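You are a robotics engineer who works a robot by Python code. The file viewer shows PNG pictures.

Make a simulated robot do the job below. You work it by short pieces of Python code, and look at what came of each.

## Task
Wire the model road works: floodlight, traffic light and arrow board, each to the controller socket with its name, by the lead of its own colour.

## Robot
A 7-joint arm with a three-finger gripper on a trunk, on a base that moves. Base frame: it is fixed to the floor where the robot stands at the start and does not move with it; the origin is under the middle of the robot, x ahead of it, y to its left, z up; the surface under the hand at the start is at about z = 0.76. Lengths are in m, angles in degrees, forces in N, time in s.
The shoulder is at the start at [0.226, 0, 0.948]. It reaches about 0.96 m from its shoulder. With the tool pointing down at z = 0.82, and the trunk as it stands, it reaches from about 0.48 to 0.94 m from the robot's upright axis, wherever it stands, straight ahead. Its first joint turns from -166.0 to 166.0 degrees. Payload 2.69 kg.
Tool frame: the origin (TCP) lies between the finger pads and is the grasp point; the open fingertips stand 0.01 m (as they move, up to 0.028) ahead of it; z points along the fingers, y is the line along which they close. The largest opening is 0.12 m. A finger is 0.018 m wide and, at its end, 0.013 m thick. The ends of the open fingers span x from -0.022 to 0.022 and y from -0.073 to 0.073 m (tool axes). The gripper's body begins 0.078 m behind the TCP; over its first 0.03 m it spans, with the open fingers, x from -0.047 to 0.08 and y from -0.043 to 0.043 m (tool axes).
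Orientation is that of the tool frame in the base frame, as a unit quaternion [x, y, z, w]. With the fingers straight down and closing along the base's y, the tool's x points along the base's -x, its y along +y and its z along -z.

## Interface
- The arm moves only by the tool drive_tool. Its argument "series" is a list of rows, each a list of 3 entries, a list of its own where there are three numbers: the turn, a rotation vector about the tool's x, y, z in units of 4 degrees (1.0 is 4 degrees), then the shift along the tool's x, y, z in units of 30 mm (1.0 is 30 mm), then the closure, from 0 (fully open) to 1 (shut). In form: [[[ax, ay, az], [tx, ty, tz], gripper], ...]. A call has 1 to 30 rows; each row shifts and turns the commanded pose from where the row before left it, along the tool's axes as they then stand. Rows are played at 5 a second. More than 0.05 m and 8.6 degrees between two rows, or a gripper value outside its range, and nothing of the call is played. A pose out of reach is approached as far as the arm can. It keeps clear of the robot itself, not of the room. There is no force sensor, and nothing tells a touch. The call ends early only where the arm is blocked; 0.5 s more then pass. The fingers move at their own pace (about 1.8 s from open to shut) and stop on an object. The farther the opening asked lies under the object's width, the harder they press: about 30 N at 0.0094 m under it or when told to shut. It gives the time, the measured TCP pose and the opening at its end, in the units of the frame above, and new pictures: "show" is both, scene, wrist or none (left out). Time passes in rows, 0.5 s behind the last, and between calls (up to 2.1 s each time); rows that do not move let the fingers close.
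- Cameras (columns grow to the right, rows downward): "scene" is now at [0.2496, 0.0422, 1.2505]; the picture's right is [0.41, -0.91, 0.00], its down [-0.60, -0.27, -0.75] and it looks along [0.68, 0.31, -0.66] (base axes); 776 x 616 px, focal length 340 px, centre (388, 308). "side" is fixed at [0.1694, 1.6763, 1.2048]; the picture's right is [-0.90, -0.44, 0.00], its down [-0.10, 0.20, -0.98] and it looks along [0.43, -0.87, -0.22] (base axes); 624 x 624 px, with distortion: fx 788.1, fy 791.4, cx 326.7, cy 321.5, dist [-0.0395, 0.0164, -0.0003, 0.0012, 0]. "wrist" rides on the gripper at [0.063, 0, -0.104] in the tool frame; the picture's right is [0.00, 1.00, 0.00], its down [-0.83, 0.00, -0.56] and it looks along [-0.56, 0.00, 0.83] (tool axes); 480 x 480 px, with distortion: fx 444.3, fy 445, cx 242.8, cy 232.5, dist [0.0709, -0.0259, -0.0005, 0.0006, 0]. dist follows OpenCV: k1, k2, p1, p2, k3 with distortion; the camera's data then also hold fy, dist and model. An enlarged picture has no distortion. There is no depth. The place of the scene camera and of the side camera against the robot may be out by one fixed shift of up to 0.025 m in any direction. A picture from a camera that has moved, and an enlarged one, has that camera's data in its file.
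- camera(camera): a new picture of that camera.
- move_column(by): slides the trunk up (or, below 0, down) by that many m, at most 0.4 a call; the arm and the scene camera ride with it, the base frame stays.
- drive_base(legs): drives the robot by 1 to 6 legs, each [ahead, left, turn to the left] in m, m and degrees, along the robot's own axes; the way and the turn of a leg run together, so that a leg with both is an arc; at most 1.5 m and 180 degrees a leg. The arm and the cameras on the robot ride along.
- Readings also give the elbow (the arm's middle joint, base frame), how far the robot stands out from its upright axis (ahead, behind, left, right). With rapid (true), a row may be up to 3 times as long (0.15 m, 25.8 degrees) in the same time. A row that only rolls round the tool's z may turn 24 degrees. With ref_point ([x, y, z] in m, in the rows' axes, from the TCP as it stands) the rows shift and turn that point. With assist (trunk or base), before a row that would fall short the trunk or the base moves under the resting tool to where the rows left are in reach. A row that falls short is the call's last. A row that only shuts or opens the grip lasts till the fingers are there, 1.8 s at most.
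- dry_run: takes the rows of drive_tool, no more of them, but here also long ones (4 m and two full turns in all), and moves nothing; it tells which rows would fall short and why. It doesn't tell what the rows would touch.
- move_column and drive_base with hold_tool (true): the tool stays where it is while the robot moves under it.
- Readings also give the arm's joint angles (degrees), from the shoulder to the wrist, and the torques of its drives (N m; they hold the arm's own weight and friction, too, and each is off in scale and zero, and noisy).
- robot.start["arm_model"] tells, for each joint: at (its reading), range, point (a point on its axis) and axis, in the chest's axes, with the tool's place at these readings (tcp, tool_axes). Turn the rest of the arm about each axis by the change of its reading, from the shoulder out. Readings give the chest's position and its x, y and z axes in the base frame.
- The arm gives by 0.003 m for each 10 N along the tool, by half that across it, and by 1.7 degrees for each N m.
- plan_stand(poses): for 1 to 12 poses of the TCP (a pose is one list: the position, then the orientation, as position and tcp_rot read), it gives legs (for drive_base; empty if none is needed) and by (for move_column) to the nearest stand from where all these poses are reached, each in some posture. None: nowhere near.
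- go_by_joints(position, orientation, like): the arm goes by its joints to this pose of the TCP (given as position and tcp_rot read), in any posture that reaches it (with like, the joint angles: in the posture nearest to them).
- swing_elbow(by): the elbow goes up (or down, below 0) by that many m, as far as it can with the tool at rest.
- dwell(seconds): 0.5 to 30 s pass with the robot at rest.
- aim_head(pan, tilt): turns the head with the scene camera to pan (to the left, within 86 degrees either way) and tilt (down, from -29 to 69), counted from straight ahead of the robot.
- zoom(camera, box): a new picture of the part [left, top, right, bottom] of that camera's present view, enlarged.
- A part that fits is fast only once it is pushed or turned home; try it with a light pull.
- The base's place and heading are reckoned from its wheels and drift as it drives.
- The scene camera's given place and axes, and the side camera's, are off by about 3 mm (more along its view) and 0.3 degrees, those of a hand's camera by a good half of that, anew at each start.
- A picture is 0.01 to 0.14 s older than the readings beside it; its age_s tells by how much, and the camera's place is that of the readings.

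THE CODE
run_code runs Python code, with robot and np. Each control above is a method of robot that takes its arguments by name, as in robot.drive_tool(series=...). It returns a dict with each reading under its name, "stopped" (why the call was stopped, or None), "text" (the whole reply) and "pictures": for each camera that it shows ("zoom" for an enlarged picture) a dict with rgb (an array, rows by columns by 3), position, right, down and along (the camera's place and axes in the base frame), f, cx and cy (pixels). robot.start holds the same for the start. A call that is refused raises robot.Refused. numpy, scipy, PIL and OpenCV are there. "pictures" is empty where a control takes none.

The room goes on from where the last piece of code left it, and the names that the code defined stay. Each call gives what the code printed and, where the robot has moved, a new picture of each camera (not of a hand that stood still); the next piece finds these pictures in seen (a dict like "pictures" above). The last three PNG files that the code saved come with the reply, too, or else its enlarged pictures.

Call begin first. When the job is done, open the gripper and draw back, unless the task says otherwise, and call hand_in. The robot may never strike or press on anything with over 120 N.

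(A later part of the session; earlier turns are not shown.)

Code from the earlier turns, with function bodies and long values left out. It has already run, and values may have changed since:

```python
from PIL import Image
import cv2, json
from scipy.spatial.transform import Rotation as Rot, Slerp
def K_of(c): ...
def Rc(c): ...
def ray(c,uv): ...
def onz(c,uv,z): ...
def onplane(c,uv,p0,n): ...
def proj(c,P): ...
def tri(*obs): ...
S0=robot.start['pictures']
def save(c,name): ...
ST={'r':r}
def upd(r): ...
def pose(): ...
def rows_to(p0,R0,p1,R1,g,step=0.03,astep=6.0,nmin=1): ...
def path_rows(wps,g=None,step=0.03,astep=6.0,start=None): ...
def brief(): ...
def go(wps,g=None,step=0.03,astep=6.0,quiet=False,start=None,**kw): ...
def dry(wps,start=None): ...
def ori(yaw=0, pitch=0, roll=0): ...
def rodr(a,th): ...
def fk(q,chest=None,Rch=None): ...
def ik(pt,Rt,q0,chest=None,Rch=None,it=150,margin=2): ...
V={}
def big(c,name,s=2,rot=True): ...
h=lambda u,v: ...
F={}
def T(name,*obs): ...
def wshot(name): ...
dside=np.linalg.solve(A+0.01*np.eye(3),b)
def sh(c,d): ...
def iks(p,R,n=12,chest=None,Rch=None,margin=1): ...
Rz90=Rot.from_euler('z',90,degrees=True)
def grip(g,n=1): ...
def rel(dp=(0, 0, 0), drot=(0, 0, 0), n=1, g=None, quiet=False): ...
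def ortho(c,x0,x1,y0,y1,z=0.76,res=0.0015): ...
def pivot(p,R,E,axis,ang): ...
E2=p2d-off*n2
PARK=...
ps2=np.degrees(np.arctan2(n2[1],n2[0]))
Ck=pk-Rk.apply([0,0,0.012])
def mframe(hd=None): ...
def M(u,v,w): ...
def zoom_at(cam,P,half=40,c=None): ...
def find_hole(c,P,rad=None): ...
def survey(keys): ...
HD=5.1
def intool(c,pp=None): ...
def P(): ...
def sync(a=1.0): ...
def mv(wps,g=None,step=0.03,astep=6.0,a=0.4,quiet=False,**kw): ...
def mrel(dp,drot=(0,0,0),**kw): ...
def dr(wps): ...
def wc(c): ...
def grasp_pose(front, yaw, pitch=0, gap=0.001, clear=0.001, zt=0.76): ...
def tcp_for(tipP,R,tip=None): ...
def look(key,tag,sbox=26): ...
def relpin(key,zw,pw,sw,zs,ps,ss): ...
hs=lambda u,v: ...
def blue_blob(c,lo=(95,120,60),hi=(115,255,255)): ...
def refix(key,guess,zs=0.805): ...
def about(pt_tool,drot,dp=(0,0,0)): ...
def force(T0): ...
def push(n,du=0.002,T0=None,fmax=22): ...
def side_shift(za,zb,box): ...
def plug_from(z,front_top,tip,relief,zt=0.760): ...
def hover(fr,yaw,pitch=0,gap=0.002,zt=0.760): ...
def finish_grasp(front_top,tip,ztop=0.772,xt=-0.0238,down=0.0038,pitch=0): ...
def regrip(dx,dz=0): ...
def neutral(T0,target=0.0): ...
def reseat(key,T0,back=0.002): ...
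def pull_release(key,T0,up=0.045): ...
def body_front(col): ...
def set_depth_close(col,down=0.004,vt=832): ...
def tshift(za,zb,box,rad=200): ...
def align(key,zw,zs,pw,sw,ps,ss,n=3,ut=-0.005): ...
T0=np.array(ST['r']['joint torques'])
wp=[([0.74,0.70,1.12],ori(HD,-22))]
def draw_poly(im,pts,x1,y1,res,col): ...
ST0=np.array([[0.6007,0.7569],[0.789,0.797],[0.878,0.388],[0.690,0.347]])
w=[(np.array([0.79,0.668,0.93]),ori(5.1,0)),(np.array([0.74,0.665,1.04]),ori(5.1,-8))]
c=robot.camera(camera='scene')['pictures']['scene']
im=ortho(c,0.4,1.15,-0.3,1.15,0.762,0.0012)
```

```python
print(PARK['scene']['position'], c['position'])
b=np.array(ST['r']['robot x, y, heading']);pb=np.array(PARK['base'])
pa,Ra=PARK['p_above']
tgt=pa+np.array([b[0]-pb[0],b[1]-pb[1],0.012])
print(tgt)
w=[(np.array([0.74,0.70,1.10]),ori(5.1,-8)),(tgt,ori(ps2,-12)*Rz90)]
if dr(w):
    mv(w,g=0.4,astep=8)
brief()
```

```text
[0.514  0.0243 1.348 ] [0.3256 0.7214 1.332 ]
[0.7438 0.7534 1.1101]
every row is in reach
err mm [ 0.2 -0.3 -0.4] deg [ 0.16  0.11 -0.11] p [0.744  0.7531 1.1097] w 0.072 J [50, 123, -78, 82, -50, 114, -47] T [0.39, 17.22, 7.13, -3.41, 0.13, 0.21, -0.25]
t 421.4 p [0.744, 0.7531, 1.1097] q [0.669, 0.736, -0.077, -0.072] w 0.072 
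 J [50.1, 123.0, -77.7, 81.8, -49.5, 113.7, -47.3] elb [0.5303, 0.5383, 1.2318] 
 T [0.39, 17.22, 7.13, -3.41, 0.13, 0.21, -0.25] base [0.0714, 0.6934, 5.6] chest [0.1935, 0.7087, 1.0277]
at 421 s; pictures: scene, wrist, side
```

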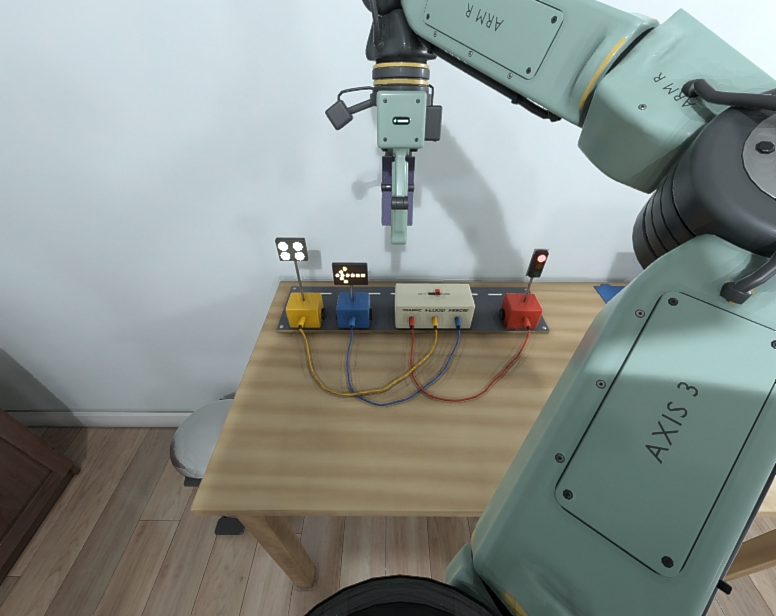

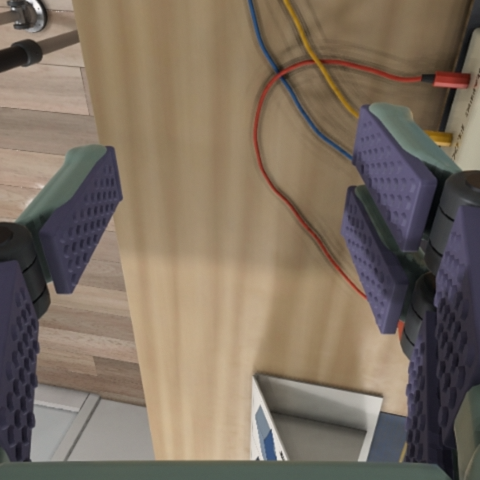

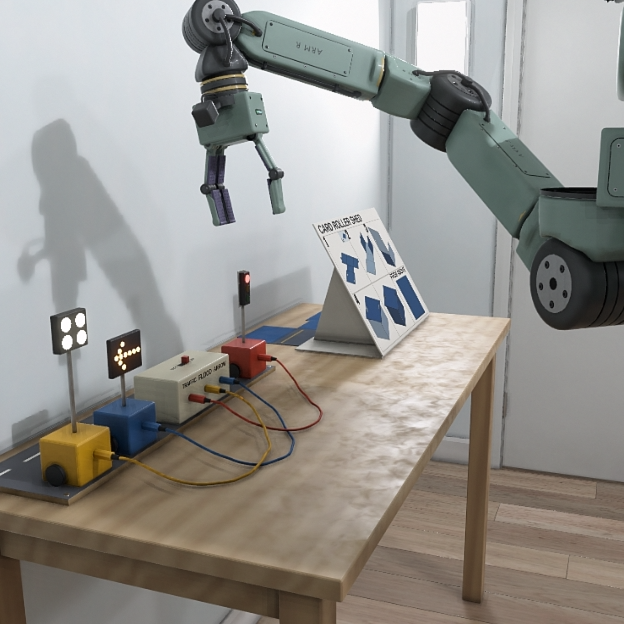

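```python
LOOP_W=robot.camera(camera='wrist')['pictures']['wrist']
r=upd(robot.drive_base(legs=[[0.042,-0.710,0]]));print(r['text'][:200]);sync();brief()
b=np.array(ST['r']['robot x, y, heading']);h=np.radians(b[2]);d=pb[:2]-b[:2]
leg=[float(d[0]*np.cos(h)+d[1]*np.sin(h)),float(-d[0]*np.sin(h)+d[1]*np.cos(h)),0];print(leg)
r=upd(robot.drive_base(legs=[leg]));print(r['text'][:200]);sync();brief()
mv([(pa,Ra)],g=0.4)
wn=wshot('park2')
im=np.hstack([PARK['w_above']['rgb'],wn['rgb']])
Image.fromarray(im).resize((1920,960),Image.LANCZOS).save('cmp.png')
```

```text
time_s: 427.5
position: [0.8553, 0.049, 1.1102]
tcp_rot: [0.666, 0.738, -0.076, -0.07]
gripper_width: 0.072
joint angles: [50.2, 123.0, -77.6, 81.8, -49.5, 113.7, -47.5]
joint torques: [0.28, 17.88, 6
t 427.5 p [0.8553, 0.049, 1.1102] q [0.666, 0.738, -0.076, -0.07] w 0.072 
 J [50.2, 123.0, -77.6, 81.8, -49.5, 113.7, -47.5] elb [0.638, -0.1714, 1.2294] 
 T [0.28, 17.88, 6.91, -3.76, 0.13, 0.31, -0.17] base [0.1781, -0.0075, 6.0] chest [0.3043, 0.0022, 1.028]
[0.07442607198852774, -0.0026944031544084597, 0]
time_s: 428.8
position: [0.9291, 0.0523, 1.1104]
tcp_rot: [0.666, 0.738, -0.077, -0.071]
gripper_width: 0.072
joint angles: [50.2, 123.0, -77.6, 81.8, -49.5, 113.7, -47.5]
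joint torques: [0.01, 17.28,
t 428.8 p [0.9291, 0.0523, 1.1104] q [0.666, 0.738, -0.077, -0.071] w 0.072 
 J [50.2, 123.0, -77.6, 81.8, -49.5, 113.7, -47.5] elb [0.7163, -0.166, 1.2287] 
 T [0.01, 17.28, 6.56, -4.07, 0.18, 0.36, -0.19] base [0.2522, -0.0026, 6.2] chest [0.3793, 0.0074, 1.0285]
err mm [-0.4  0.5  0.2] deg [ 0.16 -0.32 -0.18] p [0.9243 0.0581 1.0983] w 0.072 J [51, 122, -78, 84, -49, 112, -46] T [0.37, 16.77, 7.33, -3.65, 0.24, 0.2, -0.12]
at 429 s; pictures: scene, wrist, side, cmp.png
```

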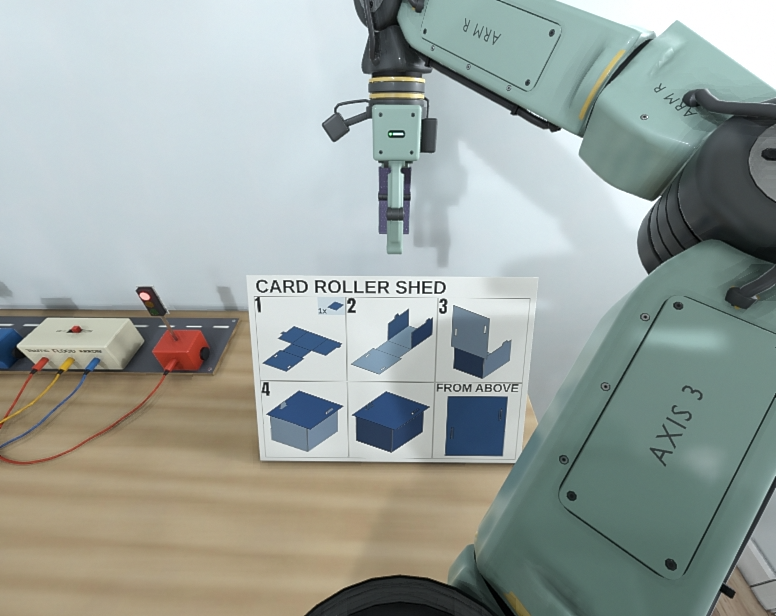

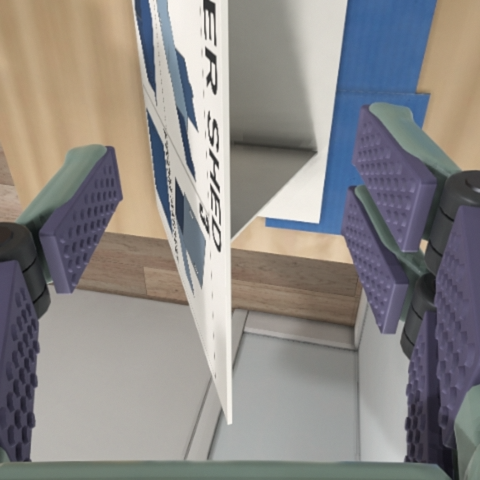

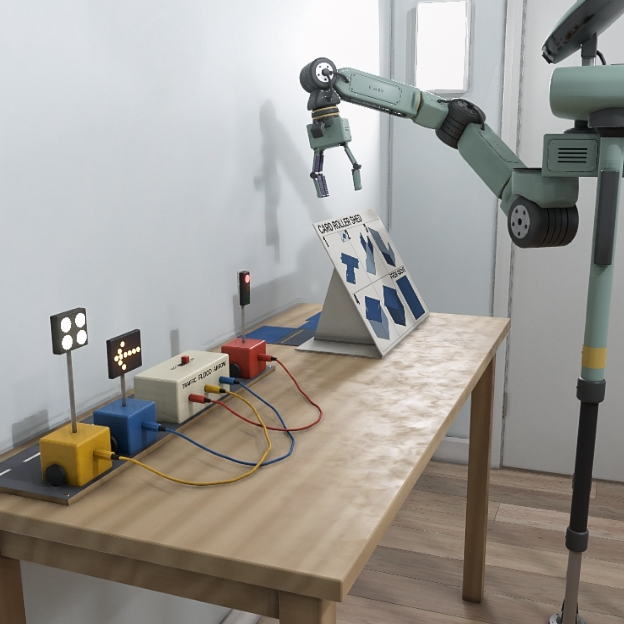

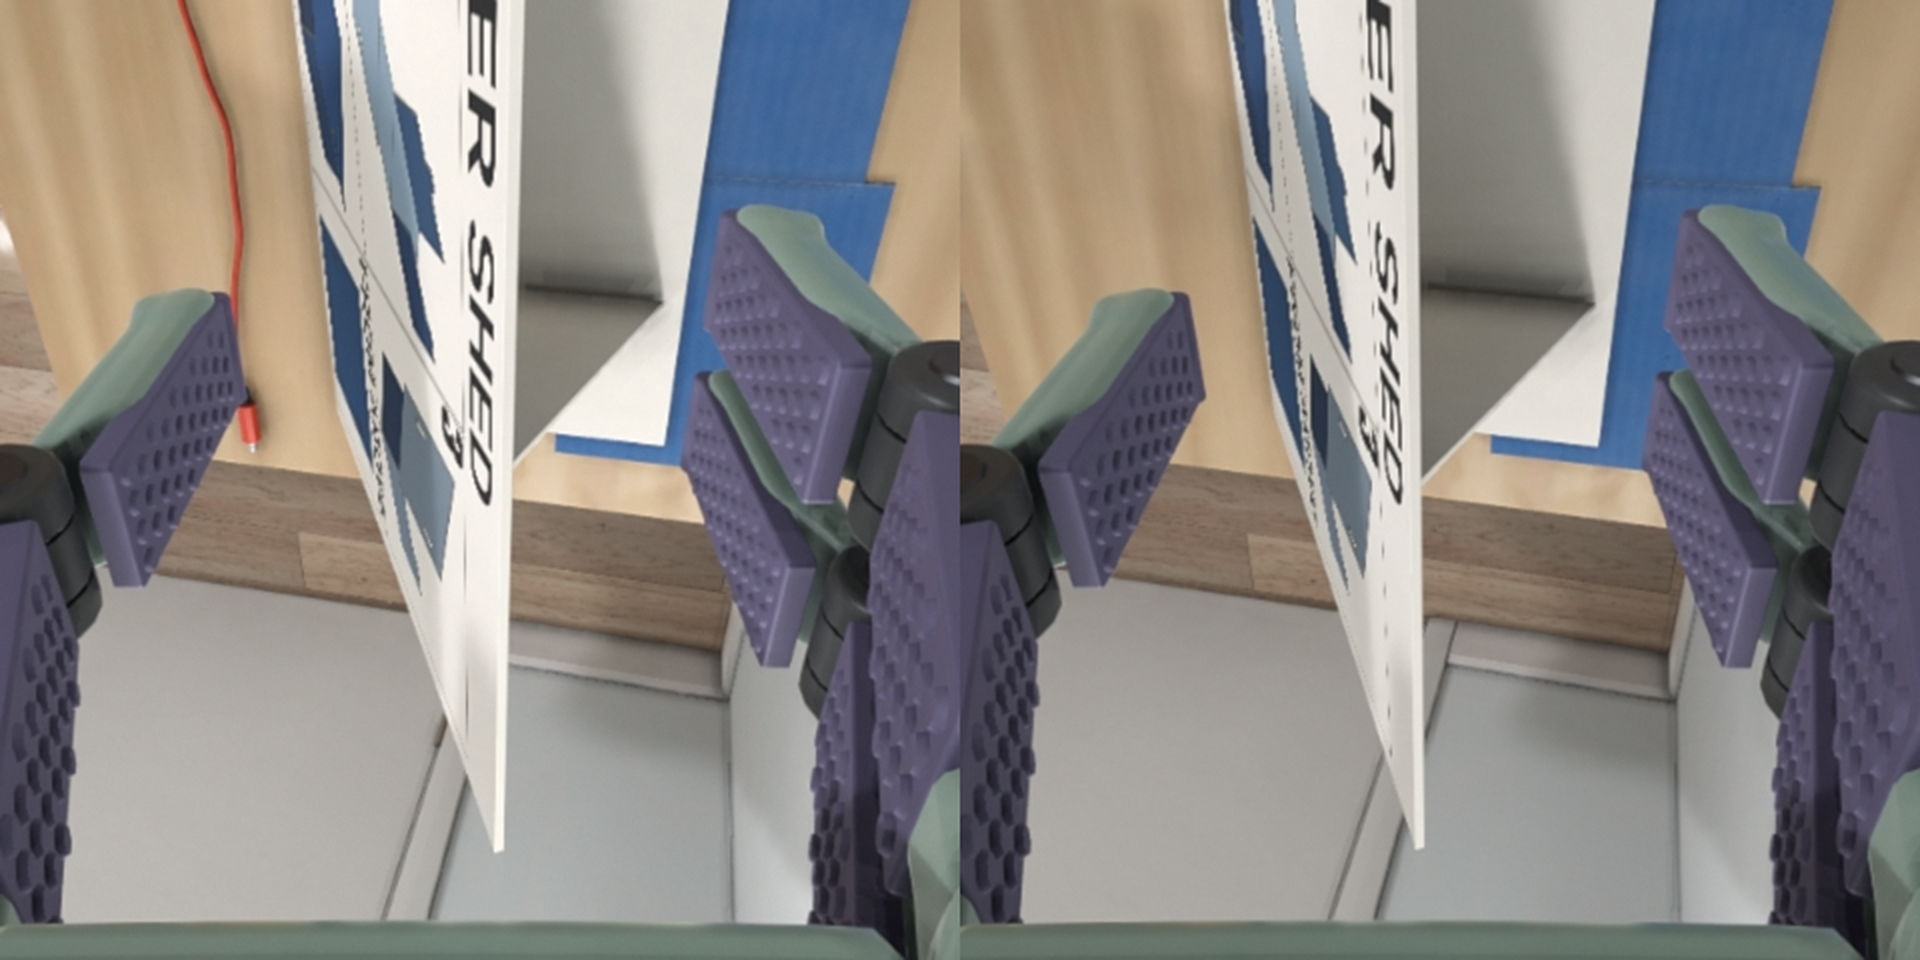

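```python
wo=wc(PARK['w_above']);wn_=wc(wn)
pairs=[((250,425),(229.5,424),1.0285),((331,151),(317.5,152.5),0.764),((332.5,222),(319,222.5),0.764),((447,92),(429.5,93.5),0.761),((278,225.5),(266,226),0.761),((261,0),(228.5,0),1.0285),((259.5,150),(230,150),1.0285)]
for a_,b_,z in pairs:
    A=onz(wo,a_,z);B=onz(wn_,b_,z);print(A.round(4),B.round(4),((B-A)*1000).round(1))
print(PARK['w_above']['position'],wn['position'])
# scene camera corners
cs=robot.camera(camera='scene')['pictures']['scene']
for uv,z in [((247,276),1.0285),((538,276),1.0285),((261,462),0.761),((515,464),0.761)]:
    print(onz(cs,uv,z).round(4))
big(PARK['scene'],'ps.png',1)
```

```text
[ 0.937  -0.1468  1.0285] [ 0.9229 -0.1504  1.0285] [-14.1  -3.6   0. ]
[ 0.9591 -0.0615  0.764 ] [ 0.9468 -0.0629  0.764 ] [-12.3  -1.4   0. ]
[ 0.9785 -0.1444  0.764 ] [ 0.9646 -0.1459  0.764 ] [-13.9  -1.5   0. ]
[1.0474 0.0107 0.761 ] [1.0347 0.0099 0.761 ] [-12.7  -0.9   0. ]
[ 0.9186 -0.1654  0.761 ] [ 0.9051 -0.1665  0.761 ] [-13.6  -1.1   0. ]
[0.9141 0.0997 1.0285] [0.9024 0.1006 1.0285] [-11.7   0.9   0. ]
[0.9202 0.0453 1.0285] [0.9074 0.0448 1.0285] [-12.8  -0.5   0. ]
[0.9404 0.1225 1.2003] [0.9399 0.1244 1.2021]
[0.8941 0.2703 1.0285]
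[ 0.9379 -0.1597  1.0285]
[0.7374 0.2565 0.761 ]
[ 0.777 -0.164  0.761]
at 429 s; pictures: ps.png
```

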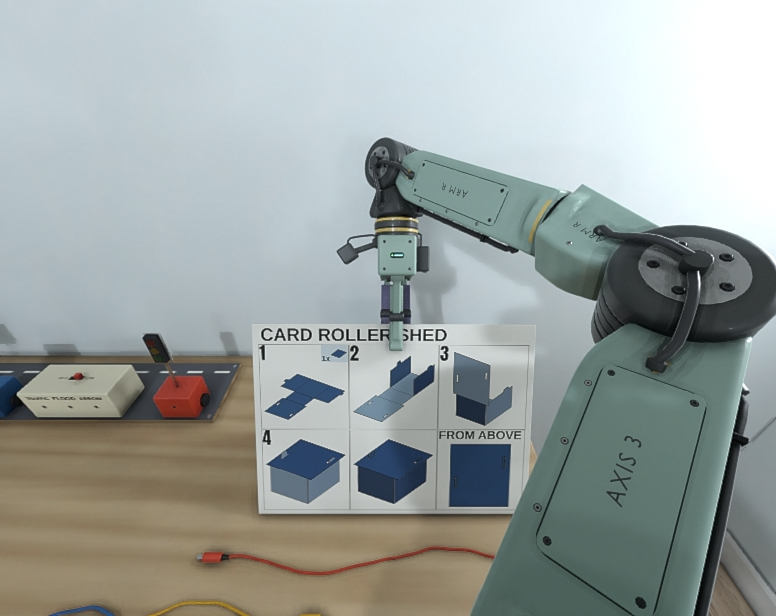

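```python
dk=np.array([-0.0124,-0.0005,0]);ps3=ps2-0.45
n3=np.array([np.cos(np.radians(ps3)),np.sin(np.radians(ps3)),0]);t3=np.array([-n3[1],n3[0],0])
Ck3=Ck+dk;E3=E2+dk
pg=PARK['pose'][0]+dk
Rg3=ori(ps3,-30)*Rz90
w=[(Ck3+n3*0.012+[0,0,0.07],ori(ps3,-12)*Rz90),(Ck3+n3*0.003+[0,0,0.02],ori(ps3,-20)*Rz90),(pg,Rg3)]
print(pg, (pg-Ck3)@n3,(pg-Ck3)[2])
if dr(w):
    mv(w,g=0.4,step=0.012,astep=3)
    mv([(pg,Rg3)],g=0.75); grip(0.75,2)
    wg=wshot('g2')
    im=np.hstack([PARK['wrist']['rgb'],wg['rgb']])
    Image.fromarray(im).resize((1920,960),Image.LANCZOS).save('cmp.png')
brief()
```

```text
[0.8957 0.0556 1.0171] -0.004676764260991383 -0.011423837309919804
every row is in reach
err mm [ 0.   0.  -0.4] deg [-0.13 -0.06 -0.28] p [0.8957 0.0556 1.0167] w 0.072 J [48, 115, -88, 87, -43, 115, -43] T [-0.15, 18.05, 7.68, -3.21, 0.59, 0.69, -0.14]
err mm [ 0.3  0.5 -0.7] deg [-0.13 -0.06 -0.28] p [0.896  0.0561 1.0164] w 0.0299 J [48, 115, -88, 87, -43, 115, -43] T [0.39, 18.64, 7.63, -3.07, 0.5, 0.63, -0.2]
t 433.4 p [0.896, 0.0561, 1.0164] q [0.654, 0.711, -0.191, -0.174] w 0.0299 
 J [47.6, 115.4, -87.7, 87.0, -43.2, 115.2, -42.8] elb [0.7421, -0.1726, 1.1834] 
 T [0.23, 18.79, 7.38, -3.11, 0.53, 0.62, -0.18] base [0.2526, -0.0025, 6.2] chest [0.3795, 0.0074, 1.0285]
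at 433 s; pictures: scene, wrist, side, cmp.png
```

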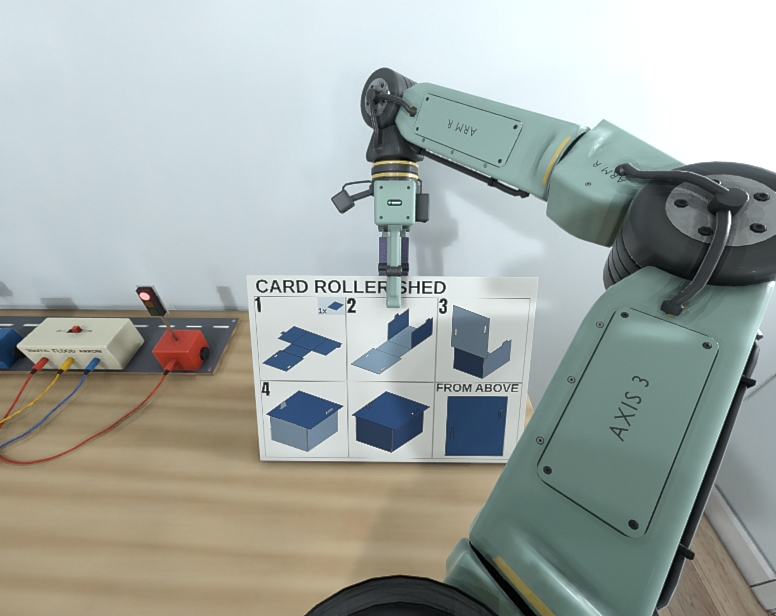

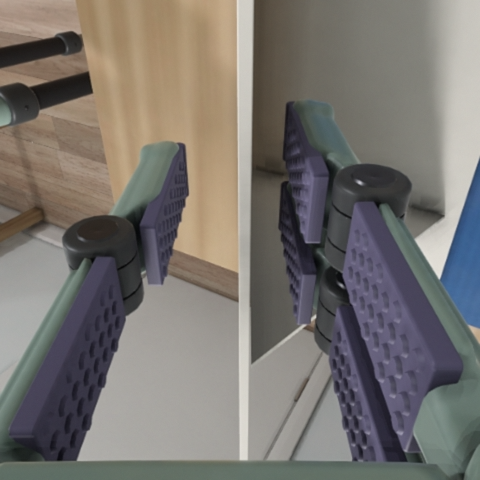

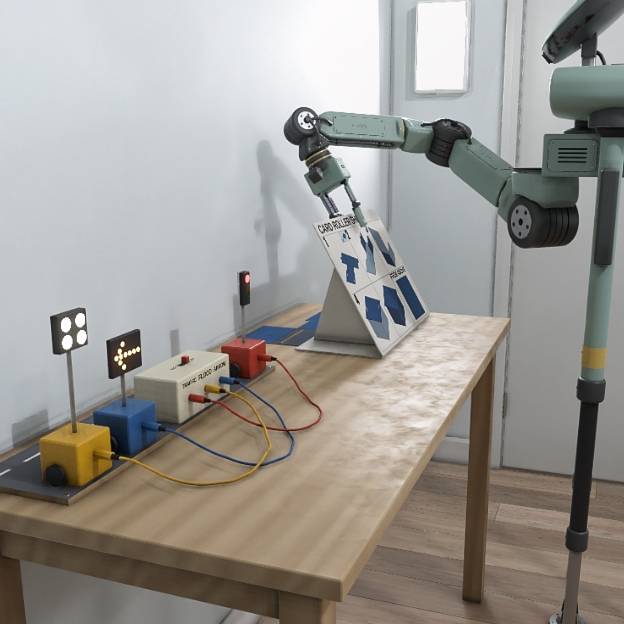

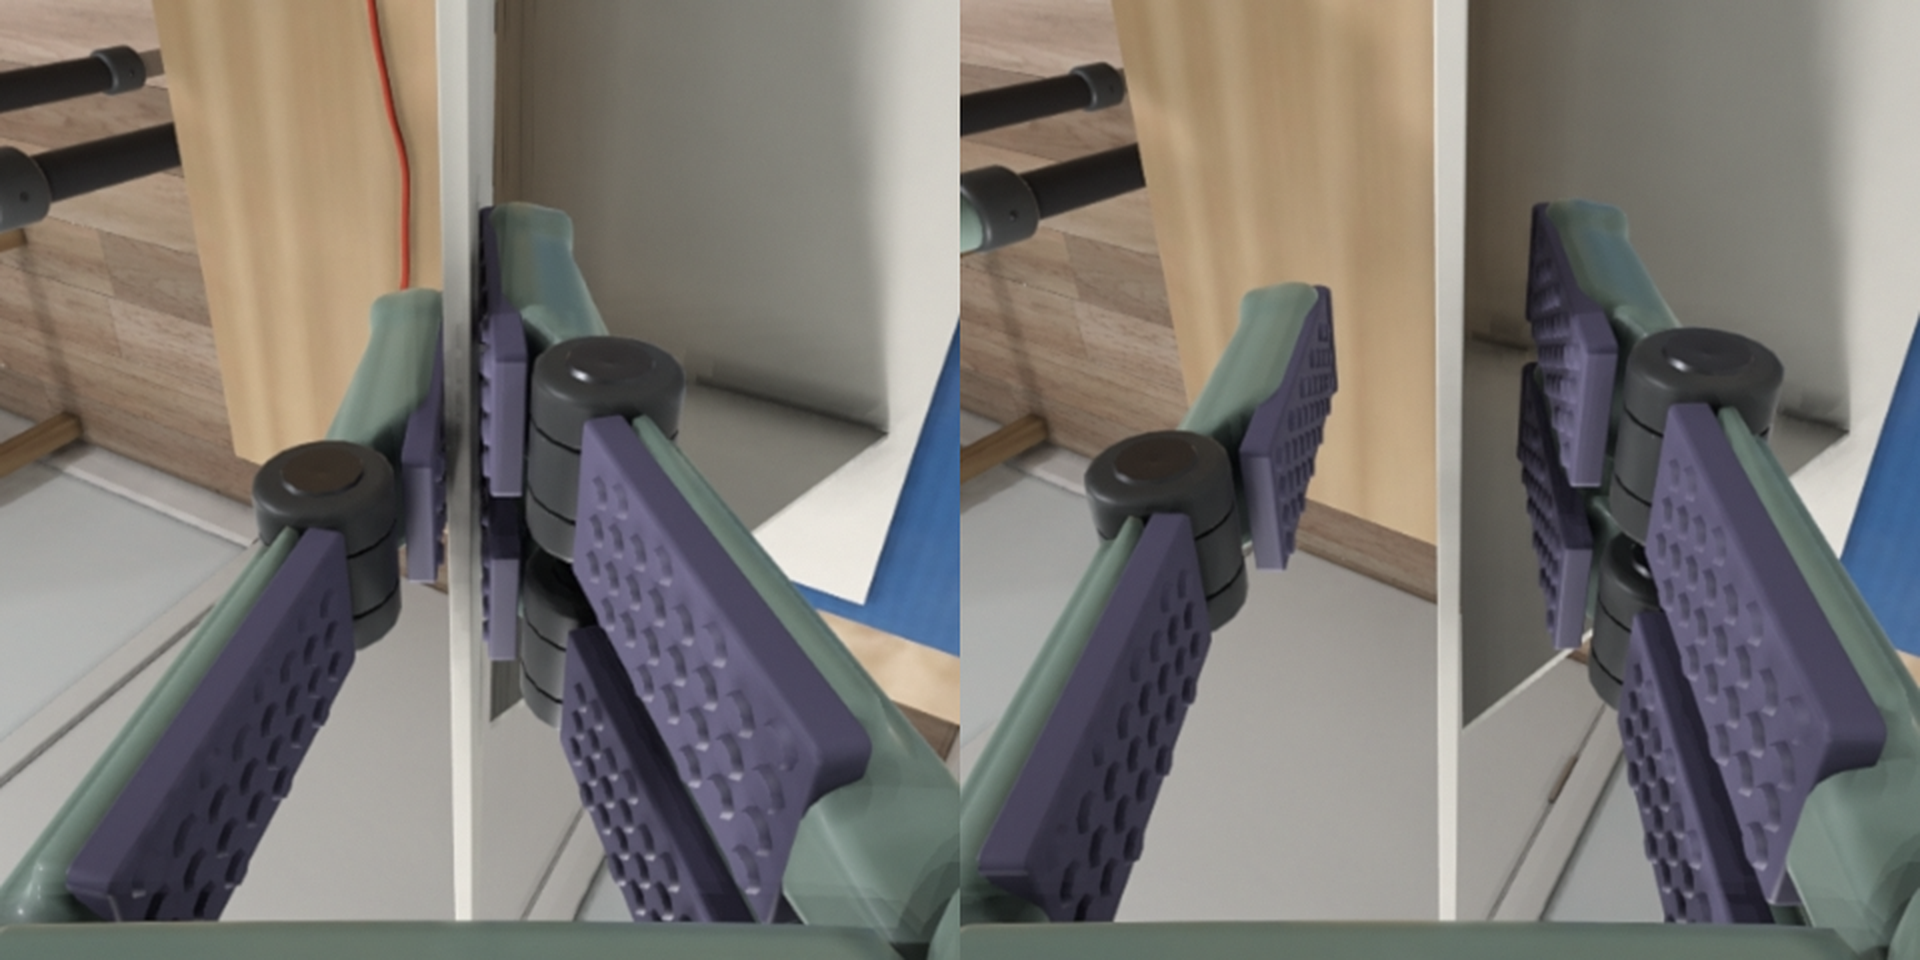

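```python
pg=pg+Rg3.apply([0,0.003,0])
mv([(pg,Rg3)],g=0.75)
T_free=np.array(ST['r']['joint torques'])
grip(0.9,2);grip(1.0,3)
brief()
wg=wshot('g3')
sync(1.0)
pg0,Rg0=pose()
print('grip rel front edge',(pg0-E3)@n3,(pg0-E3)@t3,pg0[2])
wps=[pivot(pg0,Rg0,E3,t3,-a_) for a_ in range(2,19,2)]
if 0.001<ST['r']['gripper_width']<0.006 and dr(wps):
    mv(wps,g=1.0,a=0)
    ptip,Rtip=wps[-1]
    mv([(ptip+[0,0,0.045],Rtip)],g=1.0,step=0.008,a=0)
wl=wshot('g4')
im=np.hstack([wg['rgb'],wl['rgb']])
Image.fromarray(im).resize((1920,960),Image.LANCZOS).save('cmp.png')
brief()
```

```text
err mm [ 0.2 -0.1  0. ] deg [-0.15  0.11  0.31] p [0.8985 0.0557 1.0156] w 0.0299 J [47, 115, -88, 86, -44, 116, -43] T [-0.21, 18.61, 7.47, -3.44, 0.42, 0.71, -0.17]
t 436.2 p [0.8984, 0.056, 1.0155] q [0.651, 0.714, -0.193, -0.174] w 0.003 
 J [47.1, 115.2, -87.8, 86.4, -43.6, 115.5, -43.4] elb [0.7468, -0.1691, 1.1823] 
 T [0.09, 19.01, 7.77, -3.16, 0.57, 0.66, -0.18] base [0.2526, -0.0025, 6.2] chest [0.3795, 0.0074, 1.0285]
grip rel front edge 0.1445296827186858 0.0030027565079494885 1.0155
every row is in reach
err mm [ 0.5  2.3 -0.4] deg [ 0.03  0.17 -0.11] p [0.8132 0.0507 1.0473] w 0.003 J [66, 117, -67, 112, -46, 106, -32] T [0.83, 13.36, 7.82, -4.31, 0.34, 0.3, -0.21]
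err mm [0.2 0.3 0.9] deg [ 0.04  0.18 -0.03] p [0.8129 0.0487 1.0936] w 0.003 J [65, 120, -63, 107, -43, 110, -33] T [-0.46, 13.91, 7.12, -4.93, 0.33, 0.31, -0.11]
t 440.1 p [0.8129, 0.0487, 1.0936] q [0.67, 0.734, -0.08, -0.071] w 0.003 
 J [65.2, 119.5, -63.3, 107.0, -42.6, 110.3, -32.9] elb [0.6587, -0.2275, 1.2193] 
 T [-0.46, 13.91, 7.12, -4.93, 0.33, 0.31, -0.11] base [0.2526, -0.0025, 6.2] chest [0.3796, 0.0074, 1.0288]
at 440 s; pictures: scene, wrist, side, cmp.png
```

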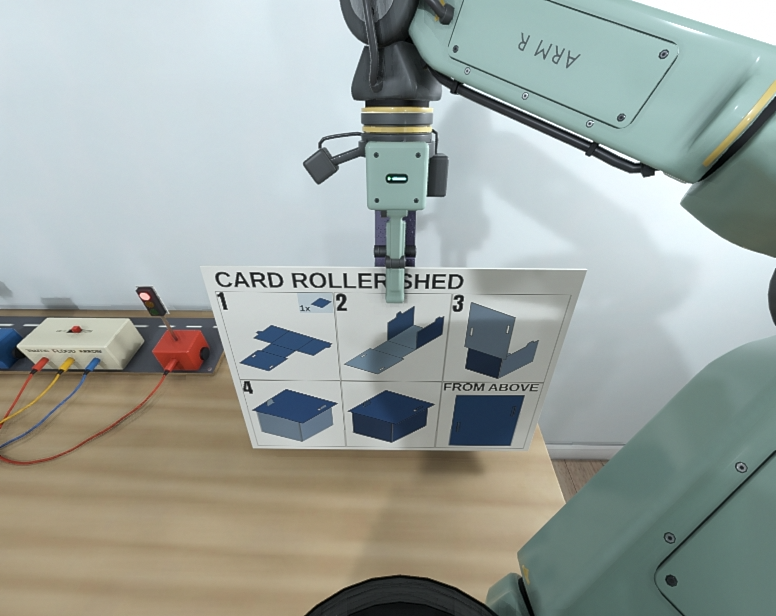

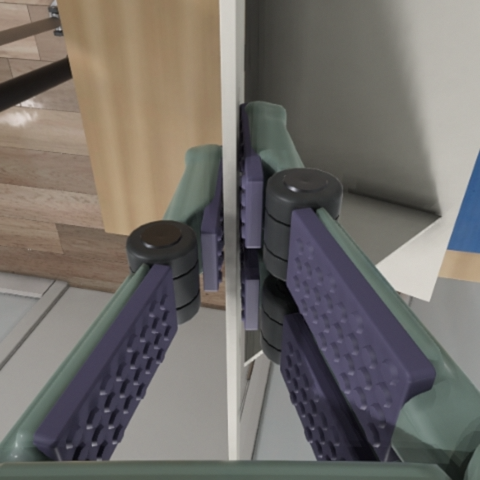

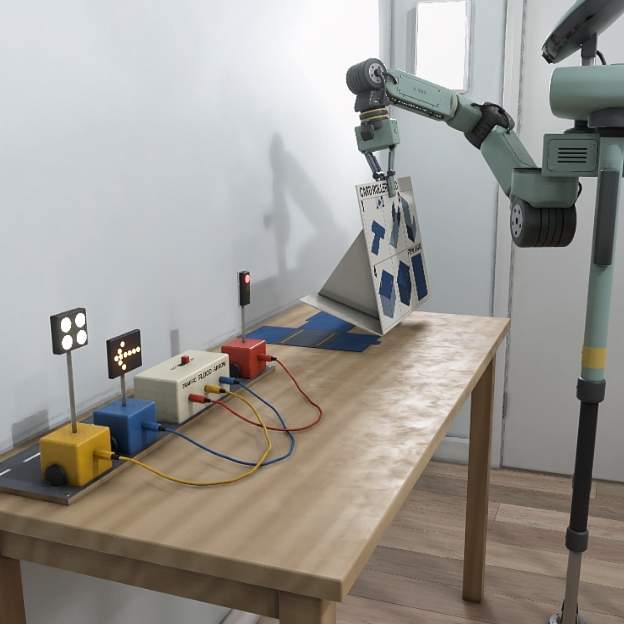

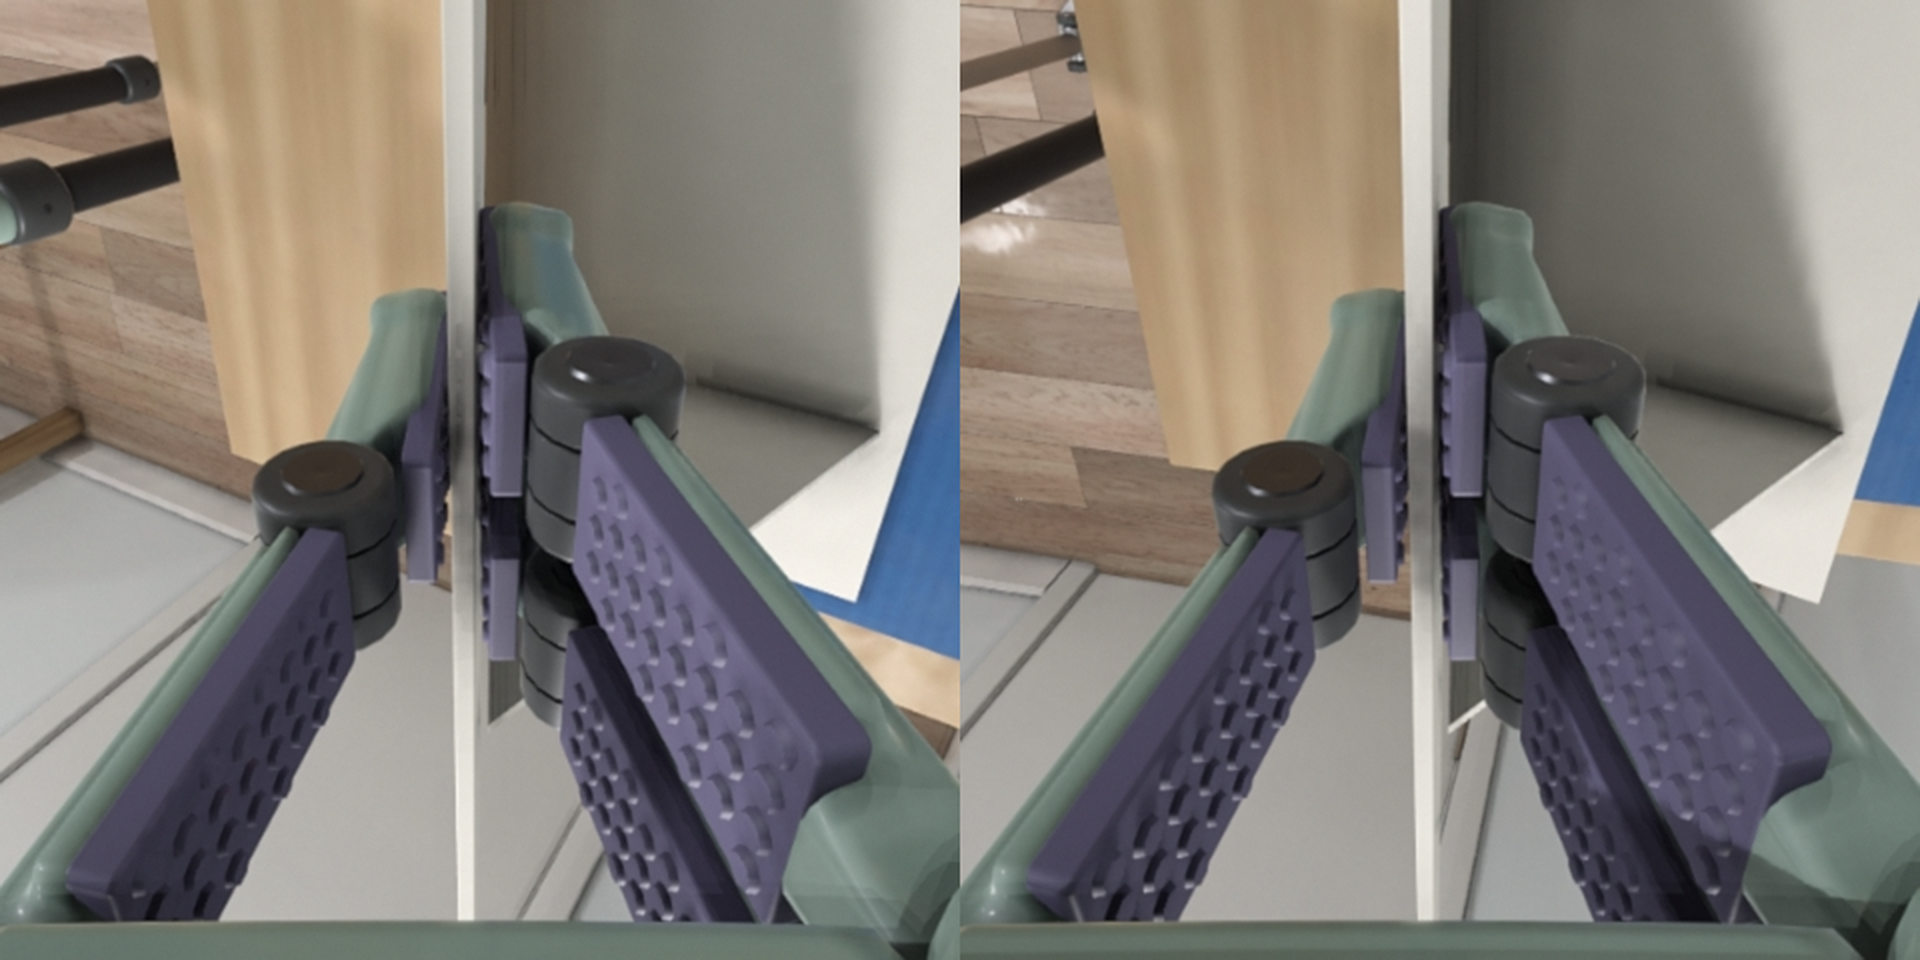

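```python
r=upd(robot.drive_base(legs=[[-0.165,0,0]]));sync();brief()
cA=r['pictures']['scene']
r=upd(robot.drive_base(legs=[[0,0.50,0]]));sync();brief()
cB=r['pictures']['scene']
save(cA,'a.png')
```

```text
t 441.9 p [0.6534, 0.0327, 1.0931] q [0.67, 0.734, -0.079, -0.07] w 0.003 
 J [65.2, 119.5, -63.3, 107.0, -42.7, 110.3, -32.8] elb [0.4998, -0.2441, 1.2207] 
 T [0.12, 14.04, 6.93, -5.21, 0.34, 0.33, -0.17] base [0.0942, -0.02, 5.9] chest [0.2189, -0.0106, 1.0293]
t 446.5 p [0.5977, 0.5345, 1.0926] q [0.667, 0.737, -0.08, -0.07] w 0.003 
 J [65.2, 119.5, -63.3, 107.0, -42.7, 110.3, -32.8] elb [0.4479, 0.2567, 1.2223] 
 T [0.39, 13.24, 7.18, -5.01, 0.38, 0.2, -0.14] base [0.0366, 0.4736, 6.3] chest [0.1654, 0.4897, 1.0289]
at 446 s; pictures: scene, wrist, side, a.png
```

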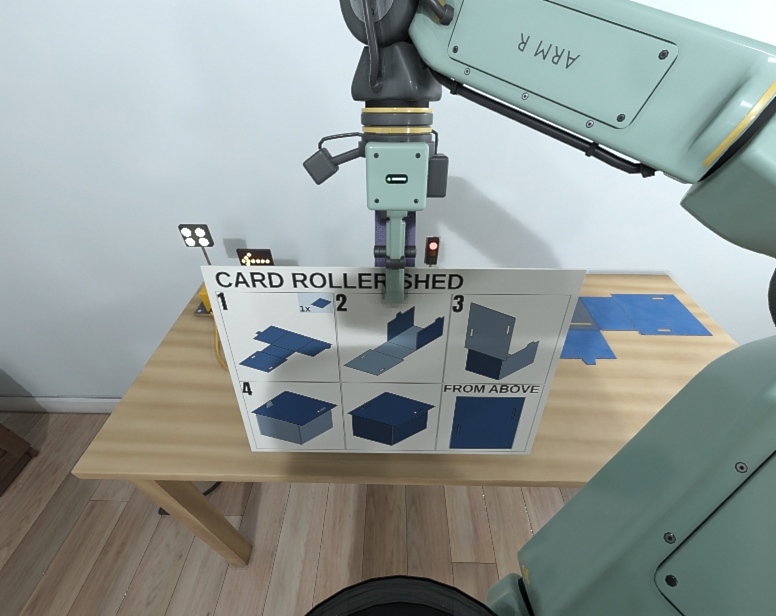

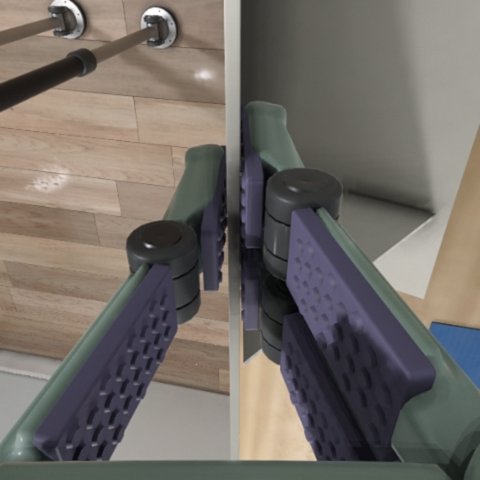

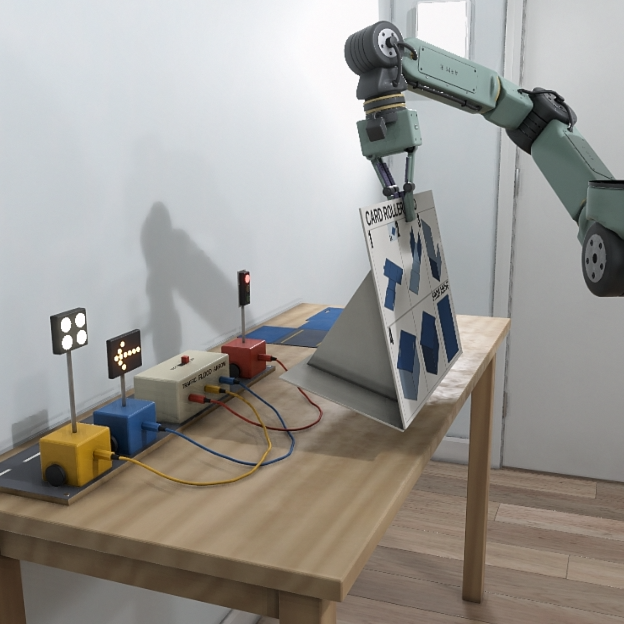

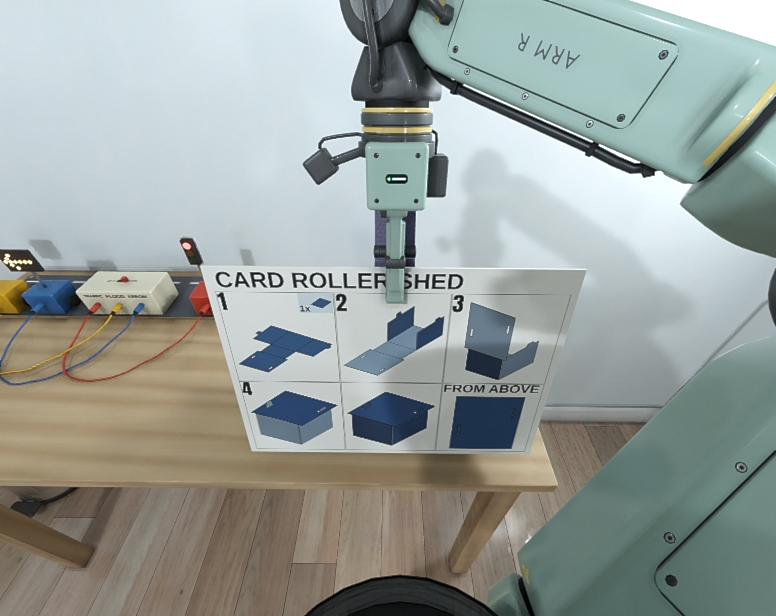

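```python
print({k:np.round(v,4).tolist() for k,v in F.items()} if isinstance(F,dict) else F)
print(dside)
cB=robot.camera(camera='scene')['pictures']['scene']
# reference scene picture 'c' was taken at base (0.0715,0.6934)
for nm,cc,uv in [('red lamp old',c,(541,259)),('red lamp now',cB,(433,246))]:
    print(nm,ray(cc,uv))
print(tri((c,(541,259)),(cA,(187,246))))
print('table FL corner old',onz(c,(192,510),0.76),'now',onz(cB,(72,473),0.76))
print('front edge now',onz(cB,(300,478),0.76),onz(cB,(570,481),0.76),'old',onz(c,(400,511),0.76),onz(c,(550,512),0.76))
im1=ortho(c,0.4,1.15,-0.3,1.15,0.762,0.0015);im2=ortho(cB,0.4,1.15,-0.3,1.15,0.762,0.0015)
s0=S0['pictures']['scene'] if 'pictures' in S0 else S0['scene']
im0=ortho(s0,0.4,1.15,-0.3,1.15,0.762,0.0015)
Image.fromarray(np.vstack([im0,im2,im1])).save('o.png')
sdn=robot.camera(camera='side')['pictures']['side']
z=robot.zoom(camera='side',box=[200,180,480,460])['pictures']['zoom'];save(z,'z.png')
print({k:v for k,v in z.items() if k!='rgb'},z['rgb'].shape)
```

```text
{'ARROW': [0.8848, 0.6272, 0.805], 'FLOOD': [0.877, 0.6759, 0.805], 'TRAFFIC': [0.8731, 0.727, 0.805], 'red': [0.8973, 0.4795, 0.805], 'blue': [0.8635, 0.8586, 0.805], 'yellow': [0.852, 0.9635, 0.805], 'switch top': [0.9184, 0.6745, 0.8666], 'ctl top FL': [0.8732, 0.7576, 0.854], 'ctl top FR': [0.8885, 0.5969, 0.8557], 'ctl top BL': [0.9483, 0.7671, 0.8537], 'base BL': [0.789, 0.7911, 0.7772], 'gusset L': [0.7962, 0.7097, 0.7791], 'stand TL': [0.7417, 0.7848, 1.0387], 'stand BL': [0.5979, 0.7547, 0.7834], 'red pole foot': [0.9259, 0.4907, 0.848], 'arrow top L': [0.8799, 0.8893, 0.9453], 'arrow top R': [0.8854, 0.8232, 0.9464], 'flood top R': [0.8749, 0.9361, 0.9971], 'baseBL': [0.7889, 0.7969, 0.7634], 'baseBR': [0.8781, 0.3879, 0.7677], 'gusL': [0.7962,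 0.7135, 0.7633], 'gusR': [0.8504, 0.4674, 0.762], 'screwFR': [0.9122, 0.4258, 0.7725], 'screwBR': [1.0512, 0.4395, 0.772], 'redfoot': [0.9323, 0.4837, 0.829], 'TLtopL': [0.9325, 0.4982, 0.9635], 'standTR': [0.8375, 0.3784, 1.025], 'standTL': [0.7475, 0.7875, 1.0272], 'standBLfront': [0.6007, 0.7569, 0.7687]}
[ 0.0032  0.     -0.0158]
red lamp old (array([0.3256, 0.7214, 1.332 ]), array([ 0.796 , -0.3314, -0.5065]))
red lamp now (array([0.2969, 0.5043, 1.3302]), array([ 0.854 , -0.0368, -0.5189]))
(array([0.9112, 0.4774, 0.9585]), [0.000710687580667923, 0.0007106875806681016])
table FL corner old [0.4748 1.0346 0.76  ] now [0.4723 1.042  0.76  ]
front edge now [0.505  0.6699 0.76  ] [0.5473 0.2382 0.76  ] old [0.5041 0.7206 0.76  ] [0.5247 0.495  0.76  ]
{'position': array([0.1692, 1.6763, 1.2048]), 'right': array([-0.8961, -0.4438,  0.    ]), 'down': array([-0.0983,  0.1986, -0.9751]), 'along': array([ 0.4327, -0.8739, -0.2216]), 'f': 1752.1, 'cx': 282.4, 'cy': 315.1, 'age_s': 0.031} (624, 624, 3)
at 446 s; pictures: o.png, z.png
```

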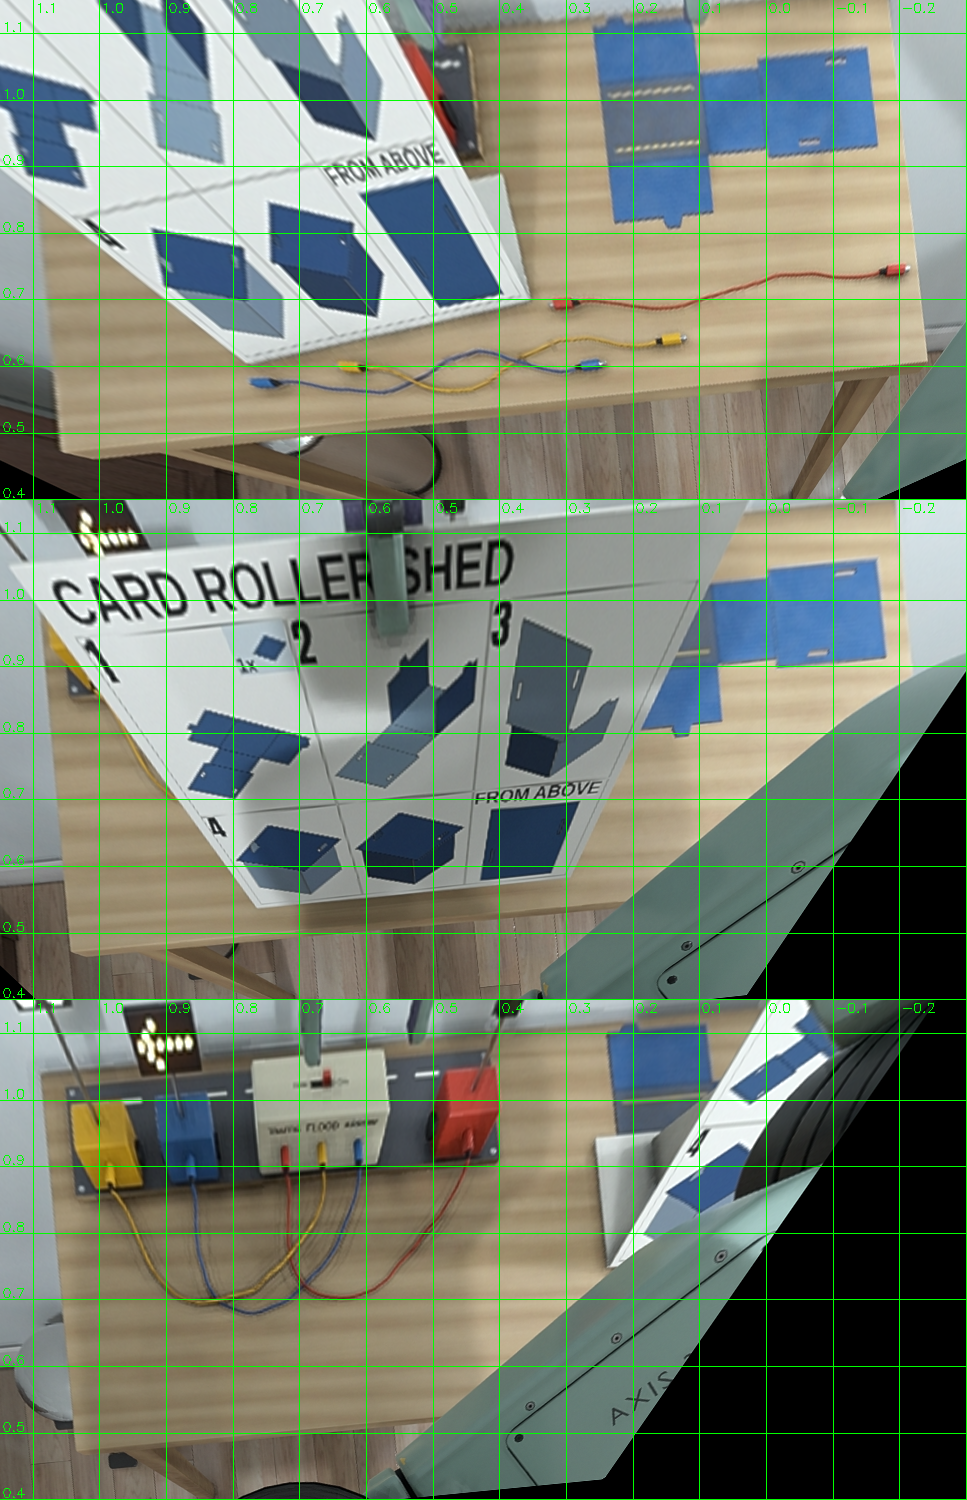

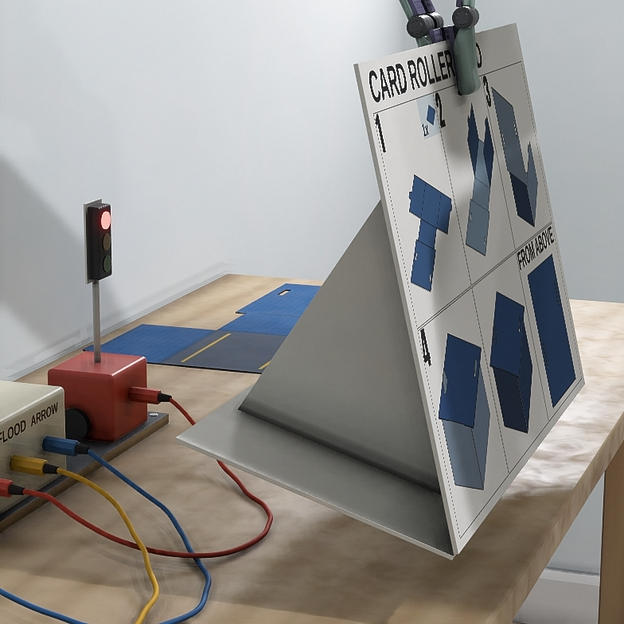

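```python
def SP(E,psi,tip,dz=0):
    n=np.array([np.cos(np.radians(psi)),np.sin(np.radians(psi)),0]);t=np.array([-n[1],n[0],0])
    E=np.array([E[0],E[1],0.76])
    Q=Rot.from_euler('z',psi-ps3,degrees=True)
    p=E+Q.apply(pg0-E3);R=Q*Rg0
    p,R=pivot(p,R,E,t,-tip)
    return (p+[0,0,dz],R)
Eset=np.array([0.507,0.509])
pn,Rn=pose()
w=[SP((0.535,0.52),7,16,0.04),SP((0.52,0.513),10,11,0.03),SP(Eset,12,6,0.015),SP(Eset,12,2,0.008)]
print(pn,w[0][0])
if dr(w):
    mv(w,g=1.0,step=0.008,astep=1.5,a=0)
z=robot.zoom(camera='side',box=[220,340,460,580])['pictures']['zoom'];save(z,'z.png')
```

```text
[0.5977 0.5345 1.0926] [0.6026 0.5313 1.0854]
every row is in reach
err mm [0.3 0.4 0.5] deg [ 0.18 -0.07 -0.17] p [0.6392 0.5405 1.0289] w 0.003 J [53, 115, -81, 97, -43, 115, -42] T [0.5, 17.68, 8.7, -3.27, 0.67, 0.86, -0.11]
at 450 s; pictures: scene, wrist, side, z.png
```

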